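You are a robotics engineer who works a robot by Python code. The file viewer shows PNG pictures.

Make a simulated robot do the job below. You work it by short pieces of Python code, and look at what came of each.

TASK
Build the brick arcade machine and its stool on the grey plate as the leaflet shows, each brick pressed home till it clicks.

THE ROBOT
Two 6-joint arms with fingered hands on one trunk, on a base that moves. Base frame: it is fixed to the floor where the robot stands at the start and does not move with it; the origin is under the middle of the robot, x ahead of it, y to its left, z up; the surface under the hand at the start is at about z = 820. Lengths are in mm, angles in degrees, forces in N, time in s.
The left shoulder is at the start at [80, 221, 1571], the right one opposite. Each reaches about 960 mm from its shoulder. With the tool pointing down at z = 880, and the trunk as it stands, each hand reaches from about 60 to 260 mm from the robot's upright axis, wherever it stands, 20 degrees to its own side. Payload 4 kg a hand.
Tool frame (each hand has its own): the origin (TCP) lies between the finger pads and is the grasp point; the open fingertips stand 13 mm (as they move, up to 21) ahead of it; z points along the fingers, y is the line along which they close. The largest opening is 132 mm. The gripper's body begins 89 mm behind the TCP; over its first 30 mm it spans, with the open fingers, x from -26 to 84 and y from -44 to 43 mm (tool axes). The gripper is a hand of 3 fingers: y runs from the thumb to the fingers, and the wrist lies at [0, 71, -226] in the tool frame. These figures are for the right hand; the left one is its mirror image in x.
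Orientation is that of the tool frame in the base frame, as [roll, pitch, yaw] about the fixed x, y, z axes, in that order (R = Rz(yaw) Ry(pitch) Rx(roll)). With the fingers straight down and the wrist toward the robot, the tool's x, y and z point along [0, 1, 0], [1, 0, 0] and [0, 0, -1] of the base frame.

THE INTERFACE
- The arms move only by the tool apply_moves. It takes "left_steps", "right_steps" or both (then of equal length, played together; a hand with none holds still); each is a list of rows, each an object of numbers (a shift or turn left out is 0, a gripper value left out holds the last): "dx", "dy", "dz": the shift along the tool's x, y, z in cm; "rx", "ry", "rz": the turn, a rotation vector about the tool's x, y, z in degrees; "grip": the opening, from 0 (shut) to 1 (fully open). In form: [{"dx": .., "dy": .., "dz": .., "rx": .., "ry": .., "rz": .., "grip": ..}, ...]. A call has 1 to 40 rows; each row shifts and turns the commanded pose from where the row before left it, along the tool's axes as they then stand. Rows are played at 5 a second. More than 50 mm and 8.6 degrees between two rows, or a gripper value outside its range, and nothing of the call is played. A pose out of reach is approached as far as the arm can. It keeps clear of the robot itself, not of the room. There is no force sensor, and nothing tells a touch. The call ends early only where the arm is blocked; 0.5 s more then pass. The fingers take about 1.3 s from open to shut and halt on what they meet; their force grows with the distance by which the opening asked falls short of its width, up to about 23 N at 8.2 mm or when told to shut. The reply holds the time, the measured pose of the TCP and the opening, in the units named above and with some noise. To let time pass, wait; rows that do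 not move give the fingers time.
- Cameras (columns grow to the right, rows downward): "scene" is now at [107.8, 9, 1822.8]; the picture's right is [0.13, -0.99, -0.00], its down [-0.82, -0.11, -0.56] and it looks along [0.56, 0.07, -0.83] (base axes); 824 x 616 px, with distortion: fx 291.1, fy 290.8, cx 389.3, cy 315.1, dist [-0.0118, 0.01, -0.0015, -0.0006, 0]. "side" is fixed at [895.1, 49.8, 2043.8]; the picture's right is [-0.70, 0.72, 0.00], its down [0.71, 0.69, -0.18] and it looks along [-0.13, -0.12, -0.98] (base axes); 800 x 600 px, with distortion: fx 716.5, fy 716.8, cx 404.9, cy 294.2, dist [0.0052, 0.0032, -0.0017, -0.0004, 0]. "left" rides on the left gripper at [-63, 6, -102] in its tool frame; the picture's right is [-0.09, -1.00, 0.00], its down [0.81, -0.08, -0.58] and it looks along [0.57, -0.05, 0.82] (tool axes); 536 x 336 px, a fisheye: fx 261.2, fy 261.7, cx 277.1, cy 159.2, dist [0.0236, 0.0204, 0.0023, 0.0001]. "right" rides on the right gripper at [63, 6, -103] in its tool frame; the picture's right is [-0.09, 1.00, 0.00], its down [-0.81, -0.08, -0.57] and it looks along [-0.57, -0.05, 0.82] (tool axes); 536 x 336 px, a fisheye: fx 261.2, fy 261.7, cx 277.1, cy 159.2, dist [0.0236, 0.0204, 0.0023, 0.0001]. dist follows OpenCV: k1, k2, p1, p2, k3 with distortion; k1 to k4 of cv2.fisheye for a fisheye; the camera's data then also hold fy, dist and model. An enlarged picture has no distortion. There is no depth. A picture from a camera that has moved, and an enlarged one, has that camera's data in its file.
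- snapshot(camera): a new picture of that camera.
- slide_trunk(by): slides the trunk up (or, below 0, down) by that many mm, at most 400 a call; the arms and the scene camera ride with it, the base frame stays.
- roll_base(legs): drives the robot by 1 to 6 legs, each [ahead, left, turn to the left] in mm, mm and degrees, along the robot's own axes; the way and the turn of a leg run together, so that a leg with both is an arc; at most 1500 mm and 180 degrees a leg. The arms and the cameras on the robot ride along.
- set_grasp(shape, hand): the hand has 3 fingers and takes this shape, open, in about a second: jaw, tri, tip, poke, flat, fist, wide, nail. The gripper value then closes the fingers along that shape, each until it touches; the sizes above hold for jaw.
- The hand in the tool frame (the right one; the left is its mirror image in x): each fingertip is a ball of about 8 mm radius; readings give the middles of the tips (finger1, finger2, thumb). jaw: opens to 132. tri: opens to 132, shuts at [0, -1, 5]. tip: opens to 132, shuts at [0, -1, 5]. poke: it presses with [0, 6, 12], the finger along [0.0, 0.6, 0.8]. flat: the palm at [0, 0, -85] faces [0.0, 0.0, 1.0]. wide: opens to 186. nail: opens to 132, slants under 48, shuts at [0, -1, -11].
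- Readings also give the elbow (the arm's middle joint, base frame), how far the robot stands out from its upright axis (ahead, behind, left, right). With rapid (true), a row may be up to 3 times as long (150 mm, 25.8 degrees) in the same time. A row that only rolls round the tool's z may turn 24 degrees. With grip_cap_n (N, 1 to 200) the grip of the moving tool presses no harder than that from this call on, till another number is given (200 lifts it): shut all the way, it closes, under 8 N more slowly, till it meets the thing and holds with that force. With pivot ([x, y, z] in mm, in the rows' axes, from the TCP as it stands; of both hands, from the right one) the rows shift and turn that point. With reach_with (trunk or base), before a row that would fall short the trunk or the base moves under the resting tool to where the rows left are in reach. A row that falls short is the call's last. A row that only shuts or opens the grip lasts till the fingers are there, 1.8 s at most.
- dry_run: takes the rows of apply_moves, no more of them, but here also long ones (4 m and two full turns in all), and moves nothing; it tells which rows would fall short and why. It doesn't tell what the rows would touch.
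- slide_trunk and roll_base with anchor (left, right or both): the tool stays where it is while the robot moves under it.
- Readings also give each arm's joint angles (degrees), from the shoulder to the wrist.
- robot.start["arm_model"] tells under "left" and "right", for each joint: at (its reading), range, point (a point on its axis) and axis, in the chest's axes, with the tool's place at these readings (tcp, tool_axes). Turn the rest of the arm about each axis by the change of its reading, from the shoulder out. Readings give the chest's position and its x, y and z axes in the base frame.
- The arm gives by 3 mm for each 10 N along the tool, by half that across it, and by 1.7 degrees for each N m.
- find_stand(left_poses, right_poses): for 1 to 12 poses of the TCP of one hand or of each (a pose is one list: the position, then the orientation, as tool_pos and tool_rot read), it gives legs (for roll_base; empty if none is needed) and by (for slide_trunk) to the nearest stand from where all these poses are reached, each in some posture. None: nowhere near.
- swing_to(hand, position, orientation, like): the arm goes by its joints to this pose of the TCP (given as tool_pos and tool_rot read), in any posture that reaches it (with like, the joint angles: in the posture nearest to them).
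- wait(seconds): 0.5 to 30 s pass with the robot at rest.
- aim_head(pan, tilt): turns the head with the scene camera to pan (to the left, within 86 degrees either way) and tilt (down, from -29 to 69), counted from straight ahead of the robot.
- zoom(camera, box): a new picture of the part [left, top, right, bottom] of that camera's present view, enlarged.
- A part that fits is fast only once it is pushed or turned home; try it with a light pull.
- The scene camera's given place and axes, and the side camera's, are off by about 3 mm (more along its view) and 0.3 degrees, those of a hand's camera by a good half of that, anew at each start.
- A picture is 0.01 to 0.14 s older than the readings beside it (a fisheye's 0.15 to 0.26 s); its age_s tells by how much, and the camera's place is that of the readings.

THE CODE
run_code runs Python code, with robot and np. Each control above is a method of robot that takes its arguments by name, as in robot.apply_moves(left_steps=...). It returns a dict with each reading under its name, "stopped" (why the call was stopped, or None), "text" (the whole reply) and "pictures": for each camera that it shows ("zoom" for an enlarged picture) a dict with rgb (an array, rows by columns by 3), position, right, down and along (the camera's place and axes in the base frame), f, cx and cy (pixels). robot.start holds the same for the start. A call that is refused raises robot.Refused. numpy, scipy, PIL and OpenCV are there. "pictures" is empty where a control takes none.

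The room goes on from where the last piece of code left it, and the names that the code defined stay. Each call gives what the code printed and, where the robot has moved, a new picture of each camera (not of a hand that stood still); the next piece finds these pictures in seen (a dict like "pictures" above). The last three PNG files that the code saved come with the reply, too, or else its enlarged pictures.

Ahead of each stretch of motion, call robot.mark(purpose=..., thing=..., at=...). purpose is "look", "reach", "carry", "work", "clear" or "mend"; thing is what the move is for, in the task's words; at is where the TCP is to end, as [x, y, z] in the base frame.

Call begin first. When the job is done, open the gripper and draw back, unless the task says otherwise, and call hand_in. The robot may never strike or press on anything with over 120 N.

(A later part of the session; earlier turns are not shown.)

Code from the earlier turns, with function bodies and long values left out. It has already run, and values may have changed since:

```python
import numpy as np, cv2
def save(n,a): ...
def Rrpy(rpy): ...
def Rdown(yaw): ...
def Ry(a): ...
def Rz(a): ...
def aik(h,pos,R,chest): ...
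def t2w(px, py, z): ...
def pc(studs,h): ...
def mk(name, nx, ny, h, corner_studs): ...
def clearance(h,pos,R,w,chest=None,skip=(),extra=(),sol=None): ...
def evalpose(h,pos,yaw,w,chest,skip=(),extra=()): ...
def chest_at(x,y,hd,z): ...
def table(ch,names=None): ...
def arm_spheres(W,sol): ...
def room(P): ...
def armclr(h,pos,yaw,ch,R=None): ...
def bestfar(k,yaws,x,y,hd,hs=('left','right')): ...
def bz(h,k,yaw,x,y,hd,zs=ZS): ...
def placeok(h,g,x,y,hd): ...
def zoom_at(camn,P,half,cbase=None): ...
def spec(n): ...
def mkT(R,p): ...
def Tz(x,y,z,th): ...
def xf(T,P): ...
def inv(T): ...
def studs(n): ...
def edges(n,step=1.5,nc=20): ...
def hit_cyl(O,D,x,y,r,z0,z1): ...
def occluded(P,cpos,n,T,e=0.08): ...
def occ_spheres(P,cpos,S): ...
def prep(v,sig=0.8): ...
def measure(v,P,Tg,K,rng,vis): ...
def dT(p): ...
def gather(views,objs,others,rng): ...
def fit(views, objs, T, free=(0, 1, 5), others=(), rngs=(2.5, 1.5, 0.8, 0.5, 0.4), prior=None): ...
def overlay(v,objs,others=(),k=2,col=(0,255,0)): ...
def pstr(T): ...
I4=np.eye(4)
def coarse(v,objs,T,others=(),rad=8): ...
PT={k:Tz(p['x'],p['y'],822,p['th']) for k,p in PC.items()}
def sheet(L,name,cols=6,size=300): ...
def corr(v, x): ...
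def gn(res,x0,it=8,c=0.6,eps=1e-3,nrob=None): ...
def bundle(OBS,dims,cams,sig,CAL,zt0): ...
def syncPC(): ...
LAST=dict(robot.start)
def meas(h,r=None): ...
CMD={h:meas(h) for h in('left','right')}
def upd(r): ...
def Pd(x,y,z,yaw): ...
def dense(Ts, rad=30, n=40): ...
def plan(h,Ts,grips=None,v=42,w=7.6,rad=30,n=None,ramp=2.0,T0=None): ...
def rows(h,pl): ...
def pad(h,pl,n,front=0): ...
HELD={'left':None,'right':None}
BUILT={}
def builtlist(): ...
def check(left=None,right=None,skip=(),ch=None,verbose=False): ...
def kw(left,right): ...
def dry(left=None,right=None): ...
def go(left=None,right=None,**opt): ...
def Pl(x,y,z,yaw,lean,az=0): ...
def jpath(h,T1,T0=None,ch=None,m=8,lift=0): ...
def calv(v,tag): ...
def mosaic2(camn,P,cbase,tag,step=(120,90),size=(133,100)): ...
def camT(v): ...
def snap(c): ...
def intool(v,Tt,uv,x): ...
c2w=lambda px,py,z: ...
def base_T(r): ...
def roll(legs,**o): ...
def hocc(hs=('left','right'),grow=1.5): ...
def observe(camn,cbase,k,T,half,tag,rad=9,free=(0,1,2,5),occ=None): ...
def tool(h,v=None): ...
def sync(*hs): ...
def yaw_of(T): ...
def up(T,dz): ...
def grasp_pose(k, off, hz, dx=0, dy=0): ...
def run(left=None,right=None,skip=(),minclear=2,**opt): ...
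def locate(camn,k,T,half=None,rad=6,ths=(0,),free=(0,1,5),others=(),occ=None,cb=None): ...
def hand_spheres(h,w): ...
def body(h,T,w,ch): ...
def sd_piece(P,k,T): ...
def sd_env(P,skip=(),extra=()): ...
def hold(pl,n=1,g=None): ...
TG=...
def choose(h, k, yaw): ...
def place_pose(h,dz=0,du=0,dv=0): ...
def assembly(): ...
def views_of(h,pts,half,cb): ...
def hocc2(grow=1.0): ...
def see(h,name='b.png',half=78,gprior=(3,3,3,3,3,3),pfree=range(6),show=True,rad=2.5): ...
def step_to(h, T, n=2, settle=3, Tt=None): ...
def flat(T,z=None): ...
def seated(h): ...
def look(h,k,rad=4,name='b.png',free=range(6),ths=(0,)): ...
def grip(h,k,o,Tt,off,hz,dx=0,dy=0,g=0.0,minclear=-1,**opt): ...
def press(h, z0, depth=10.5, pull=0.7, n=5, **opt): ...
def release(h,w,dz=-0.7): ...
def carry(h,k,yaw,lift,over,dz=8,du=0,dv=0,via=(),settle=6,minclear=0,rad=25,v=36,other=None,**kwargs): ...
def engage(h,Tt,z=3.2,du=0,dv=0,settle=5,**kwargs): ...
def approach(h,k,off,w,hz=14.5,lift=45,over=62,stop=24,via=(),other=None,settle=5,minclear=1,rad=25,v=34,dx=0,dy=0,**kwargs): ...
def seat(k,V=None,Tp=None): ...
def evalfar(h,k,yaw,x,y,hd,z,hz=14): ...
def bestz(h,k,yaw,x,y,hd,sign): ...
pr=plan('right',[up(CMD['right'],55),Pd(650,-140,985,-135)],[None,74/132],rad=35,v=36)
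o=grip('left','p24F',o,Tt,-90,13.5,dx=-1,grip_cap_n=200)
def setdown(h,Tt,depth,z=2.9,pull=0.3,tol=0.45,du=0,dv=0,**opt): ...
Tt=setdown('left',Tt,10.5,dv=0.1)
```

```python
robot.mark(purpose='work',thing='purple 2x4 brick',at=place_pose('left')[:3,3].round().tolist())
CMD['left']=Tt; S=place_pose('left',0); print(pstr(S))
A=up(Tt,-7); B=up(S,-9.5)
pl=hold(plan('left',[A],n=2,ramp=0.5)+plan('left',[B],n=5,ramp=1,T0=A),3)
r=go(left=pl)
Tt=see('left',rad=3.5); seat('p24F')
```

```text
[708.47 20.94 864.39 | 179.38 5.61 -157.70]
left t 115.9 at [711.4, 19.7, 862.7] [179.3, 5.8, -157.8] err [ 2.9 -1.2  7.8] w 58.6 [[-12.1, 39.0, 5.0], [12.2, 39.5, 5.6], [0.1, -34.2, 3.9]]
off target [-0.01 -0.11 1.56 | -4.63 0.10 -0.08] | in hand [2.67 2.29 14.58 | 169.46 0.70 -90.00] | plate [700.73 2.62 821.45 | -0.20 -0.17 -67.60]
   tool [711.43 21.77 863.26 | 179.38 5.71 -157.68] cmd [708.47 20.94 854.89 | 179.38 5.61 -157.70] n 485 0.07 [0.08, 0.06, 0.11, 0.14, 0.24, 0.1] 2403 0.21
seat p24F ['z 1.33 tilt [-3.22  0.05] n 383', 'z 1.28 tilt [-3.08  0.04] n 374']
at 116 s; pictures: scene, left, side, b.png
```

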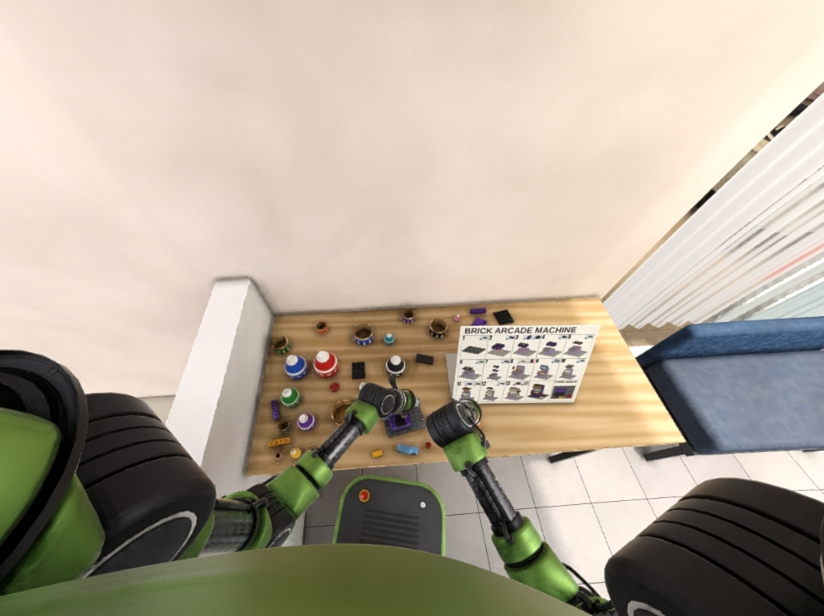

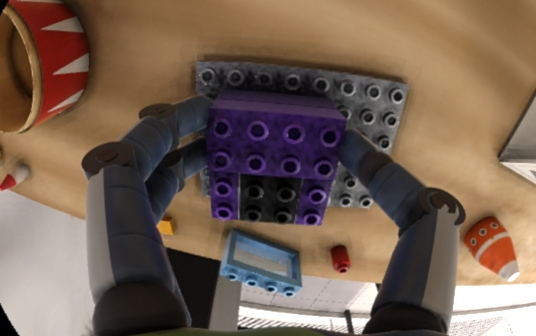

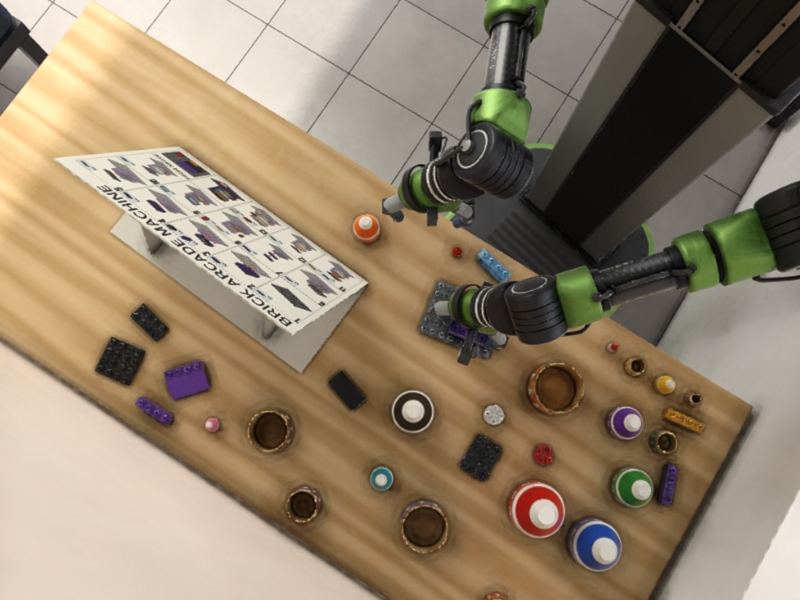

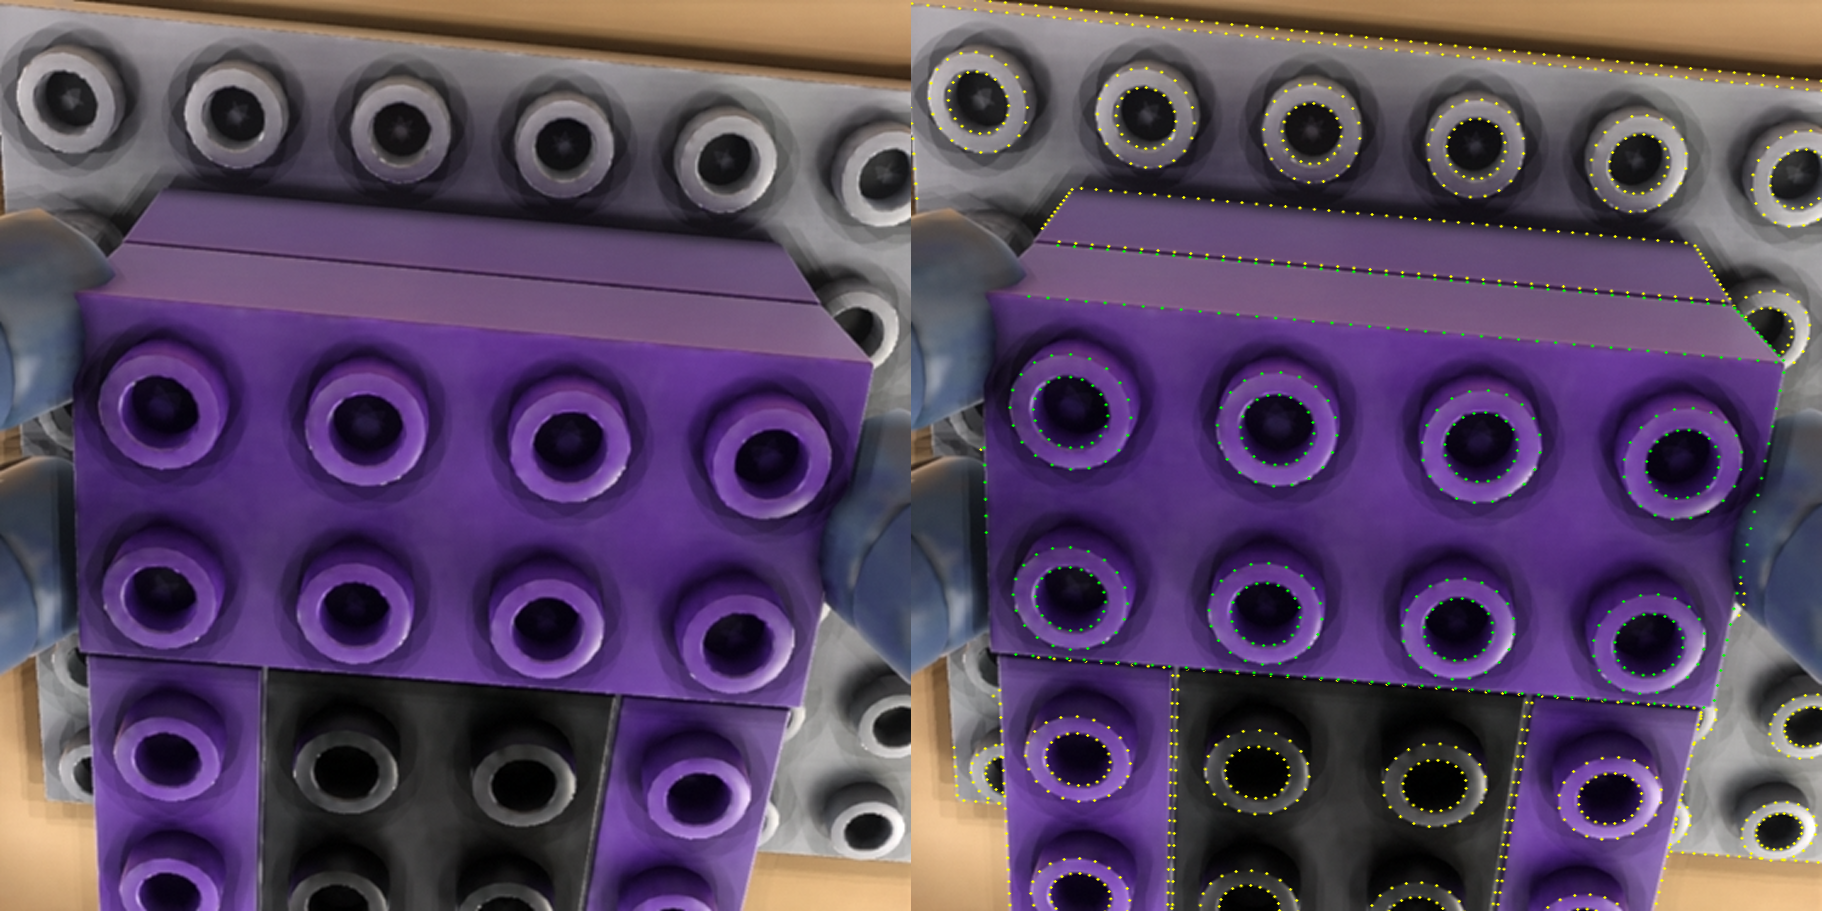

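```python
robot.mark(purpose='mend',thing='purple 2x4 brick, not yet home',at=(PT['plate']@Tz(-16,-18,64,0))[:3,3].round().tolist())
T0=up(CMD['left'],7.5)
r=go(left=hold(plan('left',[T0],n=2,ramp=0.5),1)+[(T0,74/132)])
Tb_tilt=tool('left')@HELD['left'][1]
seated('left'); CMD['left']=tool('left')
def tip_pose(u,v,z,yaw,w,who='f'):
    # pose that puts the middle of the two fingertips (or the thumb) at plate point u,v with tip middles at height z
    R=PT['plate'][:3,:3]@Rdown(yaw); y=(w/2+8.2) if who=='f' else -(w/2+9) if who=='t' else 0
    return mkT(R,xf(PT['plate'],[u,v,z])-R@[0,y,5.0])
PP=tip_pose(-16,8,44.6+12,180,36); print(pstr(PP))
A=up(CMD['left'],36)
pl=hold(plan('left',[A,up(PP,14),up(PP,8)],[None,36/132,None],rad=12,v=25),5)
r=run(left=pl,minclear=-1)
def see_build(h,k=None,P=None,name='b.png',half=90,rad=3.5):
    cb=snap(h); Tt=tool(h,cb); c=xf(PT['plate'],TG[k][:3] if P is None else P)+[0,0,8]
    V=views_of(h,[c],half,cb); Vw=views_of(h,[c],150,cb); Vw[0]['w']=1.5; Tp=PT['plate']; A=[(n,T) for n,T in assembly() if n!=k]; oth=[(k,Tp@BUILT[k])] if k else []
    Tp,ip=fit(V+Vw,A,Tp,free=range(6),rngs=(rad,2.5,1.5,0.8,0.5,0.35,0.3),others=oth,prior=(3,3,3,0.4,0.4,3)); PT['plate']=Tp; see.V=V+Vw
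    print('plate',pstr(Tp),ip['n'],ip['med'],'tool in plate',pstr(inv(Tp)@Tt)); objs=[(n,Tp@T) for n,T in A]
    if k:
        best=None
        for T0 in getattr(see_build,'starts',[I4,Tz(0,0,2,0)]):
            Tb,ib=fit(V,[(k,I4)],Tp@T0@BUILT[k] if T0 is I4 else Tp@Tz(*TG[k][:3],0)@T0@mkT(BUILT[k][:3,:3],[0,0,0]),free=range(6),rngs=(1.5,1,0.6,0.4,0.3),others=objs,prior=(0.3,0.3,3,4,4,1))
            if best is None or ib['n']>best[1]['n']: best=(Tb,ib)
        Tb,ib=best; print(k,'off target',pstr(inv(Tz(*TG[k][:3],0))@inv(Tp)@Tb@inv(mkT(BUILT[k][:3,:3],[0,0,0]))),ib['n'],ib['nvis'],ib['med']); objs.append((k,Tb))
    raw=cv2.resize(V[0]['rgb'],None,fx=1.7,fy=1.7,interpolation=cv2.INTER_CUBIC); save(name,np.hstack([raw,overlay(V[0],objs,k=1.7)]))
    return Tt
see_build.starts=[I4,mkT(Rrpy([-4.5,0,0]),[0,0,1.5])]
Tt=see_build('left','p24F')
```

```text
left t 117.6 at [710.2, 19.1, 862.1] [179.2, 5.5, -157.8] err [ 1.7 -1.8 -0.3] w 73.7 [[-11.9, 45.6, 5.3], [12.1, 45.9, 5.4], [-0.8, -45.6, 3.9]]
[677.81 10.48 883.60 | 180.00 0.00 112.40]
{'left': {'n': 21, 'clear': (2.0, 'p24F', 'fing', 0), 'margin': (6, 14), 'jump': 8, 'q': [-29, 2, 81, 32, -108, 54]}, 'arms': 58} 
left t 121.9 at [678.1, 10.2, 890.7] [180.0, 0.3, 112.4] err [ 0.3 -0.3 -0.9] w 35.9 [[-12.7, 26.2, 5.0], [12.0, 26.7, 4.4], [0.0, -27.4, 4.0]]
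plate [700.60 1.68 821.60 | -0.06 -0.05 -67.61] 2854 0.18 tool in plate [-16.62 -15.89 69.17 | 179.85 0.25 -179.89]
p24F off target [-0.03 -0.23 1.46 | -4.46 0.19 0.04] 244 248 0.01
at 122 s; pictures: scene, left, side, b.png
```

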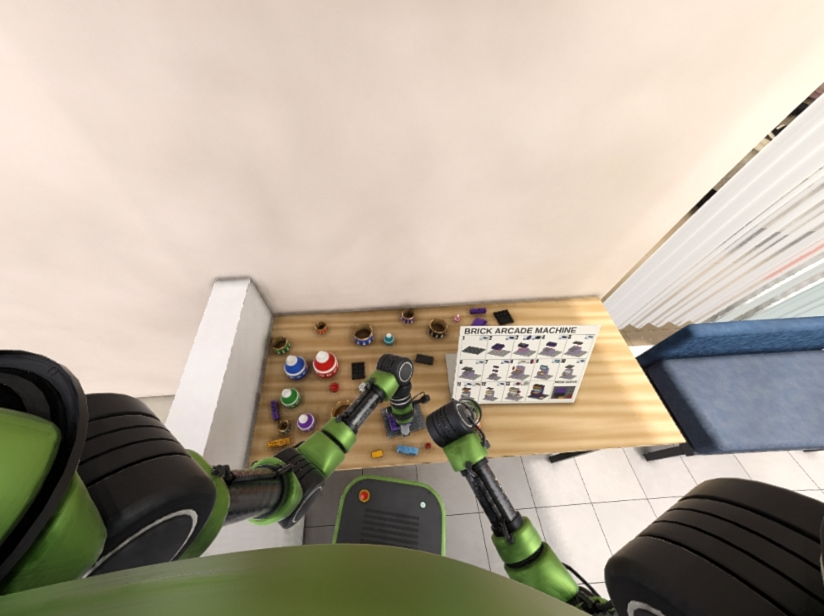

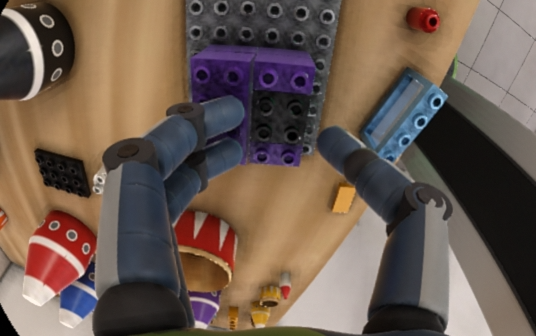

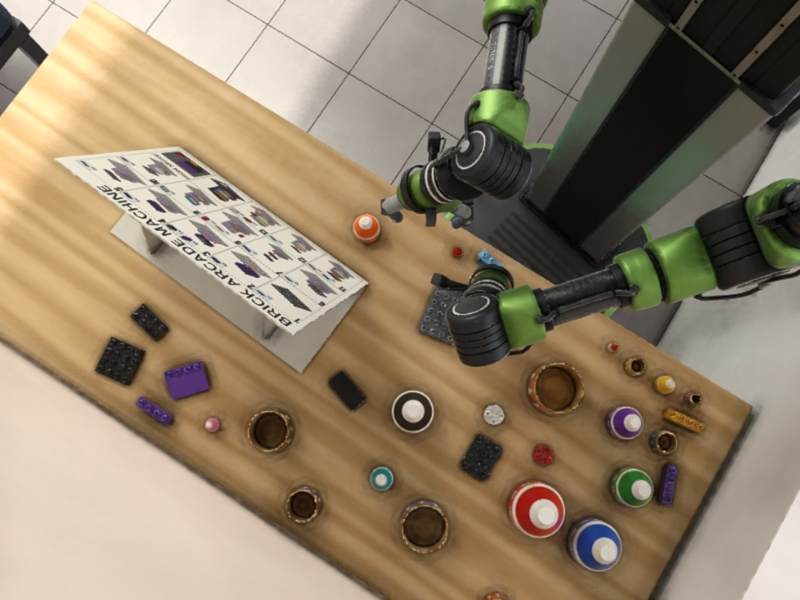

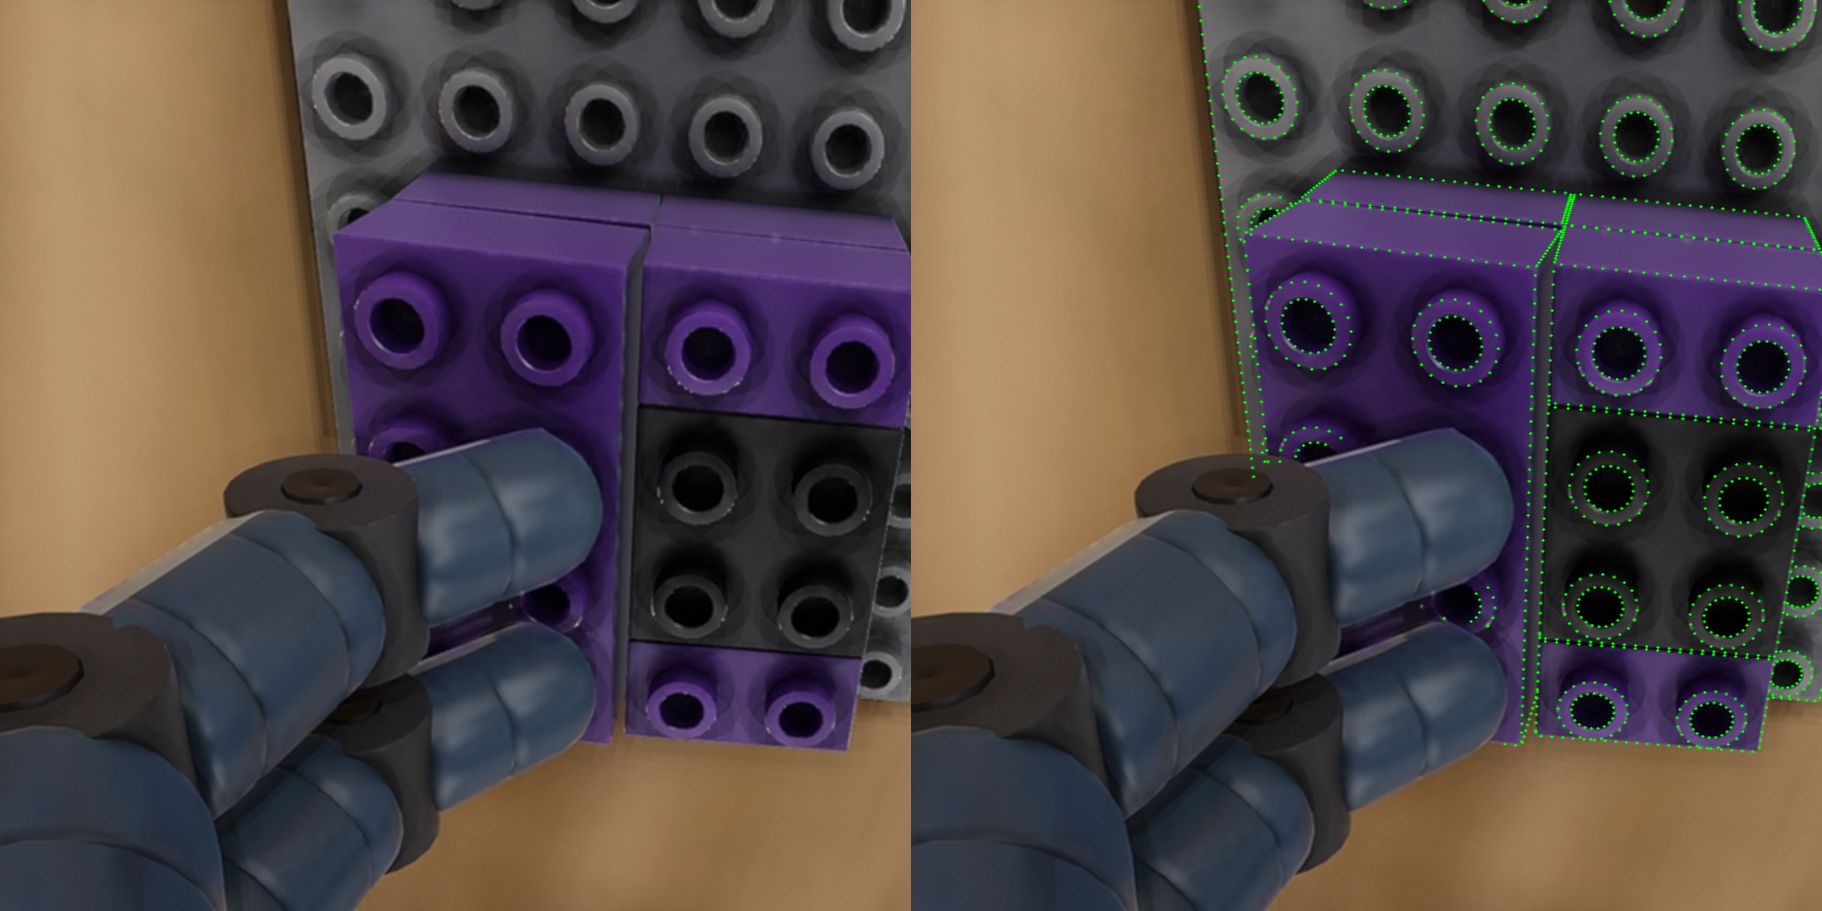

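```python
CMD['left']=Tt; PP=tip_pose(-16,8.7,56.6,180,36)
robot.mark(purpose='work',thing='purple 2x4 brick',at=PP[:3,3].round().tolist())
pl=hold(plan('left',[up(PP,3),up(PP,-13)],n=6,ramp=1.5,rad=1),3)
r=go(left=pl)
Tt=see_build('left','p24F')
```

```text
left t 124.3 at [679.0, 9.2, 881.9] [178.4, 0.0, 112.5] err [ 0.6 -0.7 11.7] w 35.8 [[-12.3, 23.7, 4.4], [12.1, 24.5, 4.4], [0.0, -27.4, 4.0]]
plate [698.92 0.98 822.61 | 0.05 0.04 -67.58] 2697 0.2 tool in plate [-16.18 -16.44 59.94 | 178.50 -0.03 -179.83]
p24F off target [0.19 -0.22 0.26 | 1.03 -0.30 0.10] 201 207 0.03
at 124 s; pictures: scene, left, side, b.png
```

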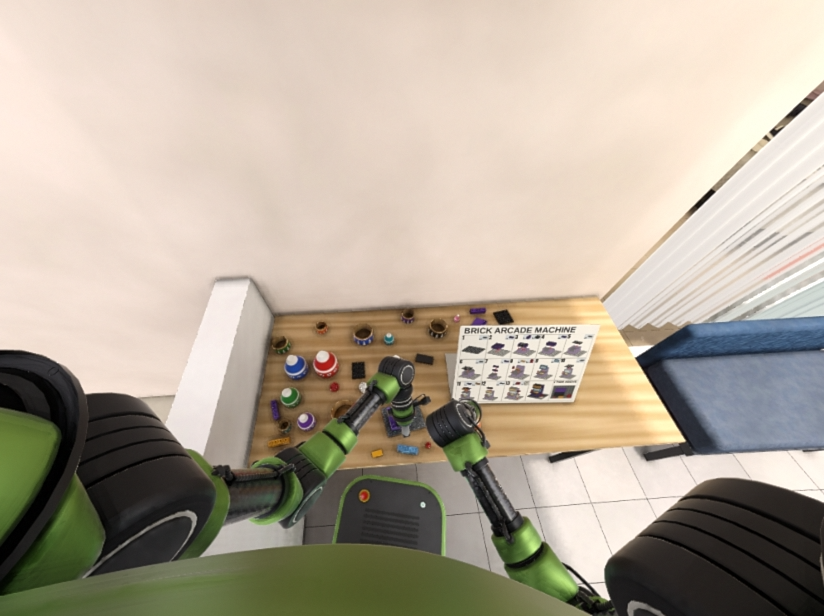

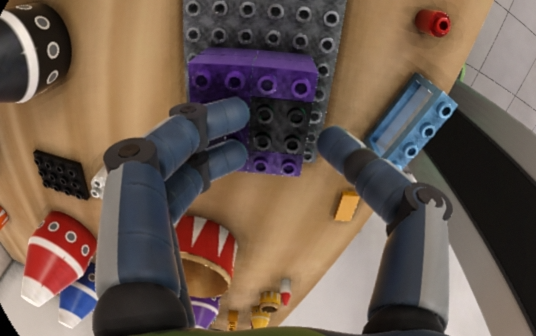

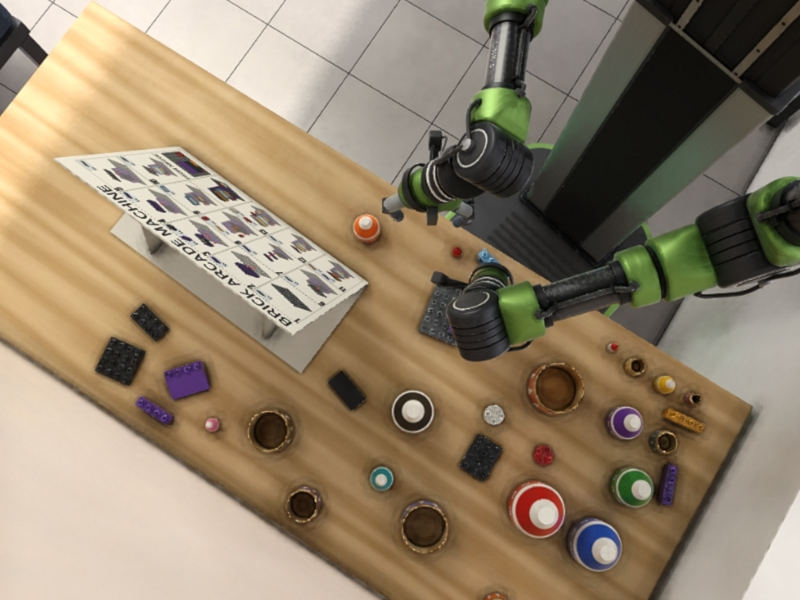

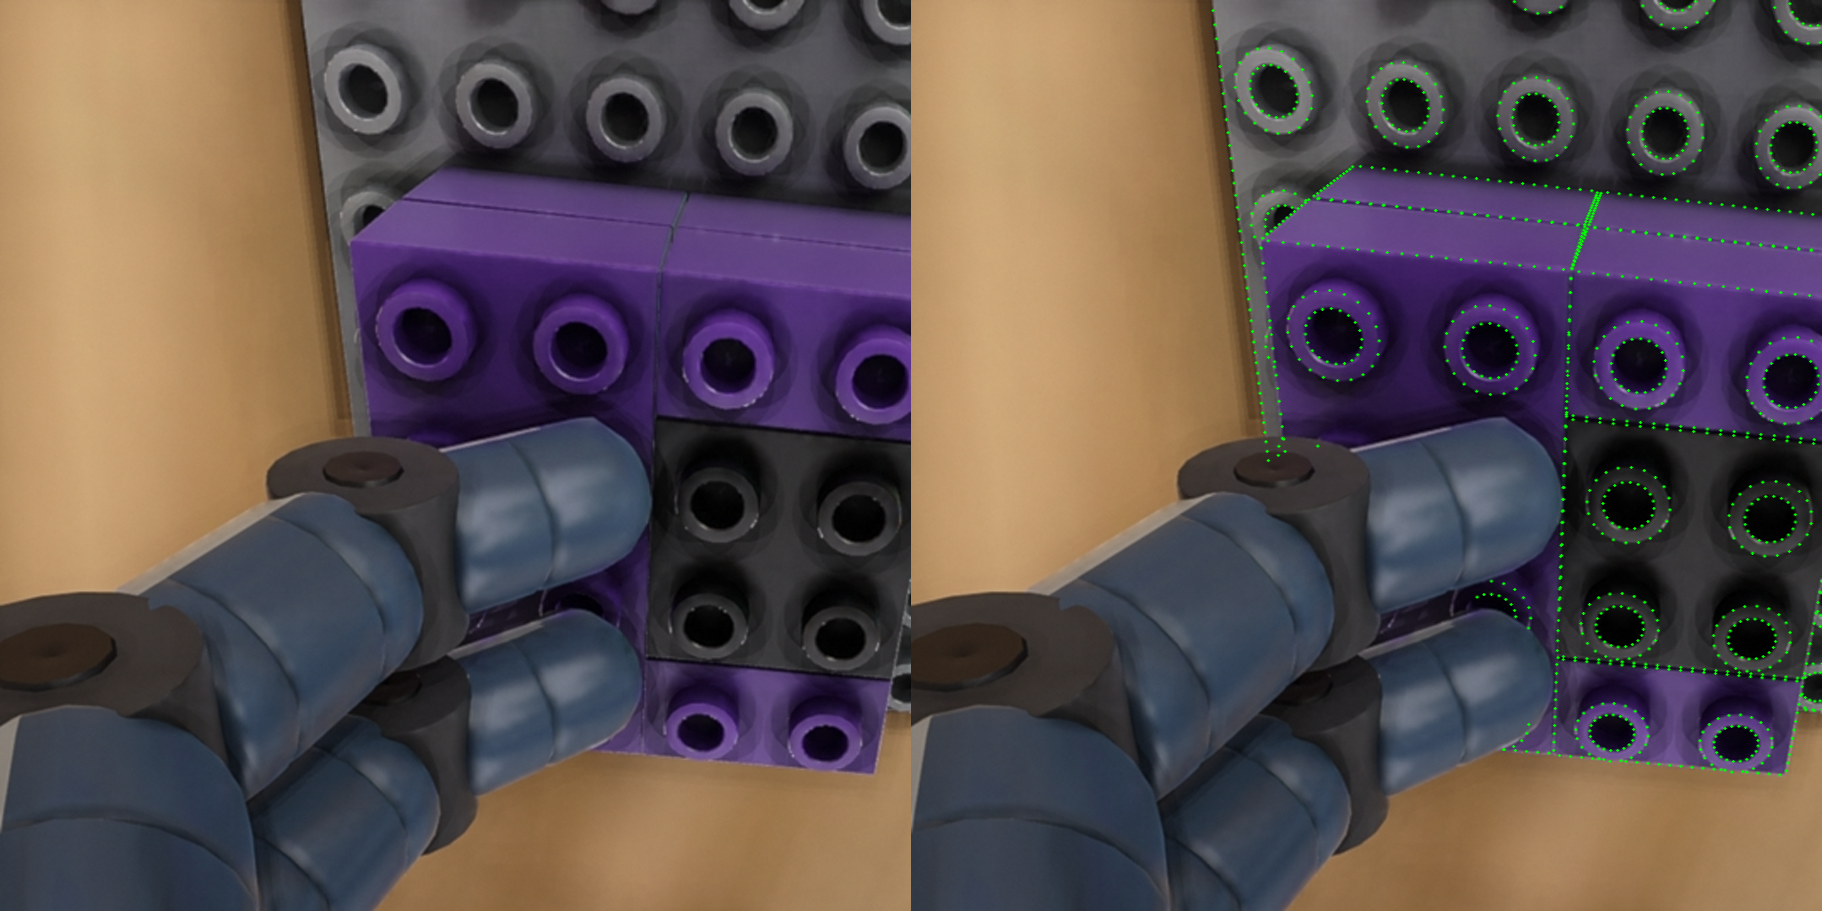

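```python
C=CMD['left'].copy(); dv=PT['plate'][:3,1]*9.0
A=up(C,16); B=up(C,16); B[:3,3]+=dv; D=up(C,-1.5); D[:3,3]+=dv
pl=hold(plan('left',[A,B,D],v=6,ramp=1.2,rad=2.5),3)
r=go(left=pl)
see_build.starts=[I4]
Tt=see_build('left','p24F'); seat('p24F')
```

```text
left t 126.7 at [689.5, 13.3, 877.9] [178.4, 0.0, 112.7] err [ 2.8 -0.   9.2] w 37.5 [[-11.6, 26.1, 5.2], [11.8, 25.9, 5.8], [0.0, -27.4, 4.0]]
plate [698.78 0.57 822.63 | 2.57 -0.11 -67.24] 1805 0.52 tool in plate [-15.73 -1.67 56.07 | -179.06 -0.18 -179.95]
p24F off target [0.05 -0.24 -0.85 | 0.08 -0.31 -1.09] 184 307 0.03
seat p24F ['z -0.91 tilt [ 0.58 -0.  ] n 187', 'z -0.93 tilt [0.67 0.01] n 184']
at 127 s; pictures: scene, left, side, b.png
```

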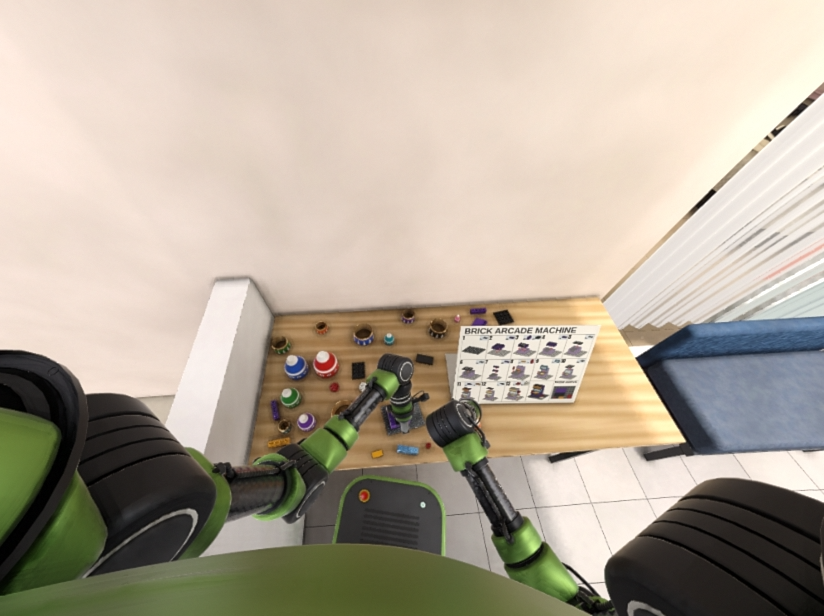

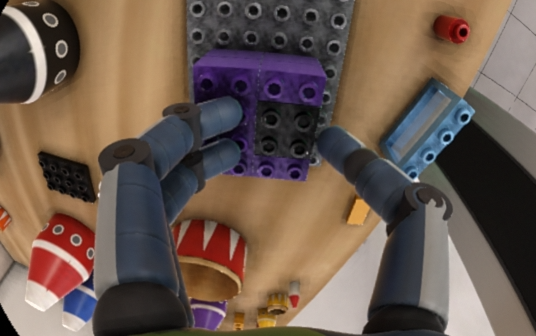

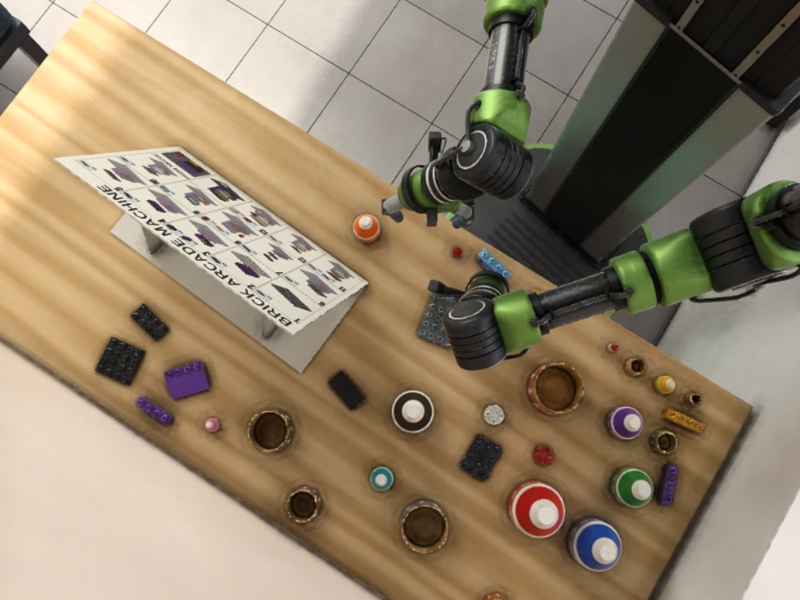

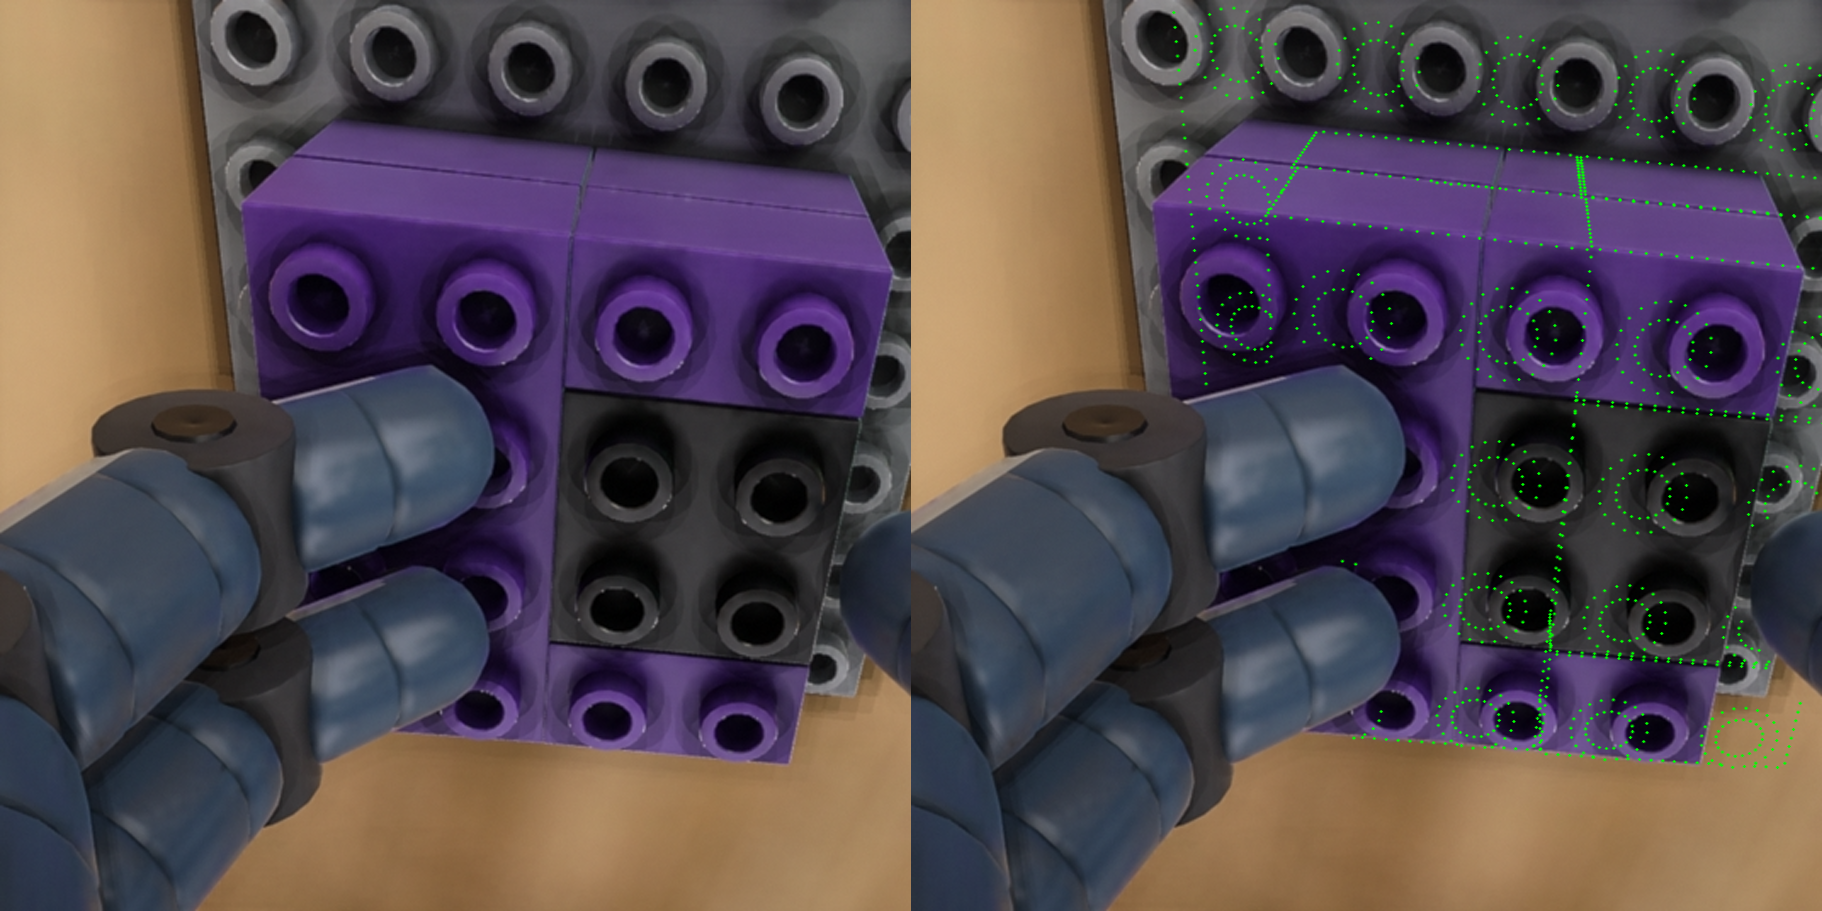

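```python
def refind(h,rad=14):
    cb=snap(h); v=views_of(h,[xf(PT['plate'],[0,0,20])],140,cb)[0]
    T,s=max((coarse(v,assembly(),flat(PT['plate'])@Tz(0,0,0,t),rad=rad) for t in(-3,0,3)),key=lambda a:a[1]); PT['plate']=T; print('coarse',pstr(T),round(s,1))
refind('left'); Tt=see_build('left','p24F'); seat('p24F'); seat('p24L'); seat('p12R')
```

```text
coarse [708.23 4.38 822.00 | 0.00 0.00 -67.24] 6.6
plate [706.89 3.92 822.08 | 0.08 -0.05 -67.52] 2599 0.19 tool in plate [-15.78 -12.95 56.50 | 178.46 -0.11 -179.66]
p24F off target [-0.22 0.23 0.11 | 1.83 0.29 -0.09] 269 271 0.05
seat p24F ['z 0.36 tilt [1.47 0.05] n 274', 'z 0.36 tilt [1.46 0.05] n 274']
seat p24L ['z 0.41 tilt [-0.12 -0.29] n 47', 'z 0.43 tilt [-0.13 -0.27] n 47']
seat p12R ['z 0.22 tilt [-0.09  0.02] n 142', 'z 0.23 tilt [-0.09  0.03] n 142']
at 127 s; pictures: b.png
```

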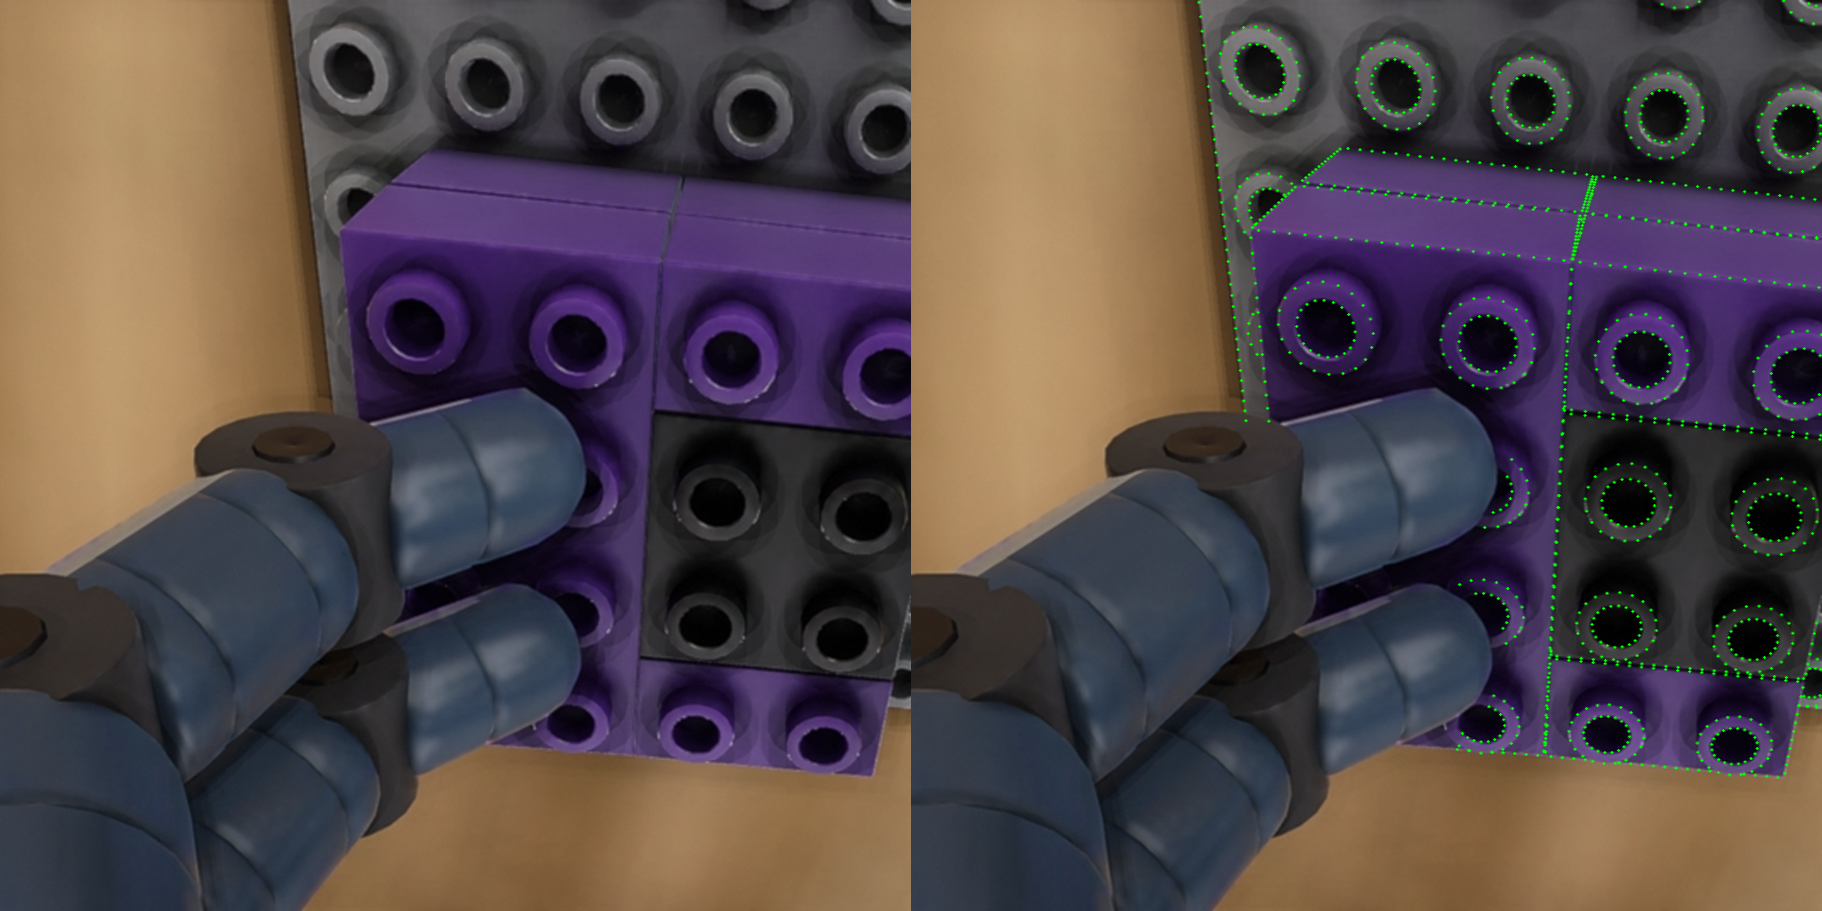

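```python
r=go(left=hold(plan('left',[up(CMD['left'],22)],n=4,ramp=1),4))
refind('left',8); Tt=see_build('left','p24F'); seat('p24F'); seat('p12R')
```

```text
left t 128.3 at [684.3, 12.4, 890.9] [179.9, -0.2, 112.4] err [-2.4 -0.9  0.2] w 35.6 [[-12.2, 25.9, 6.2], [11.8, 25.9, 5.8], [0.0, -27.4, 4.0]]
coarse [701.27 -0.89 822.00 | 0.00 0.00 -70.52] 5.2
plate [699.16 -0.24 822.24 | 0.02 -0.16 -67.08] 2894 0.19 tool in plate [-15.86 -8.93 69.26 | 179.96 -0.30 179.58]
p24F off target [-0.16 0.14 0.26 | 1.65 0.26 -0.03] 317 317 0.05
seat p24F ['z 0.37 tilt [1.32 0.05] n 366', 'z 0.37 tilt [1.33 0.05] n 367']
seat p12R ['z 0.19 tilt [-0.05  0.03] n 161', 'z 0.20 tilt [-0.05  0.03] n 161']
at 128 s; pictures: scene, left, side, b.png
```

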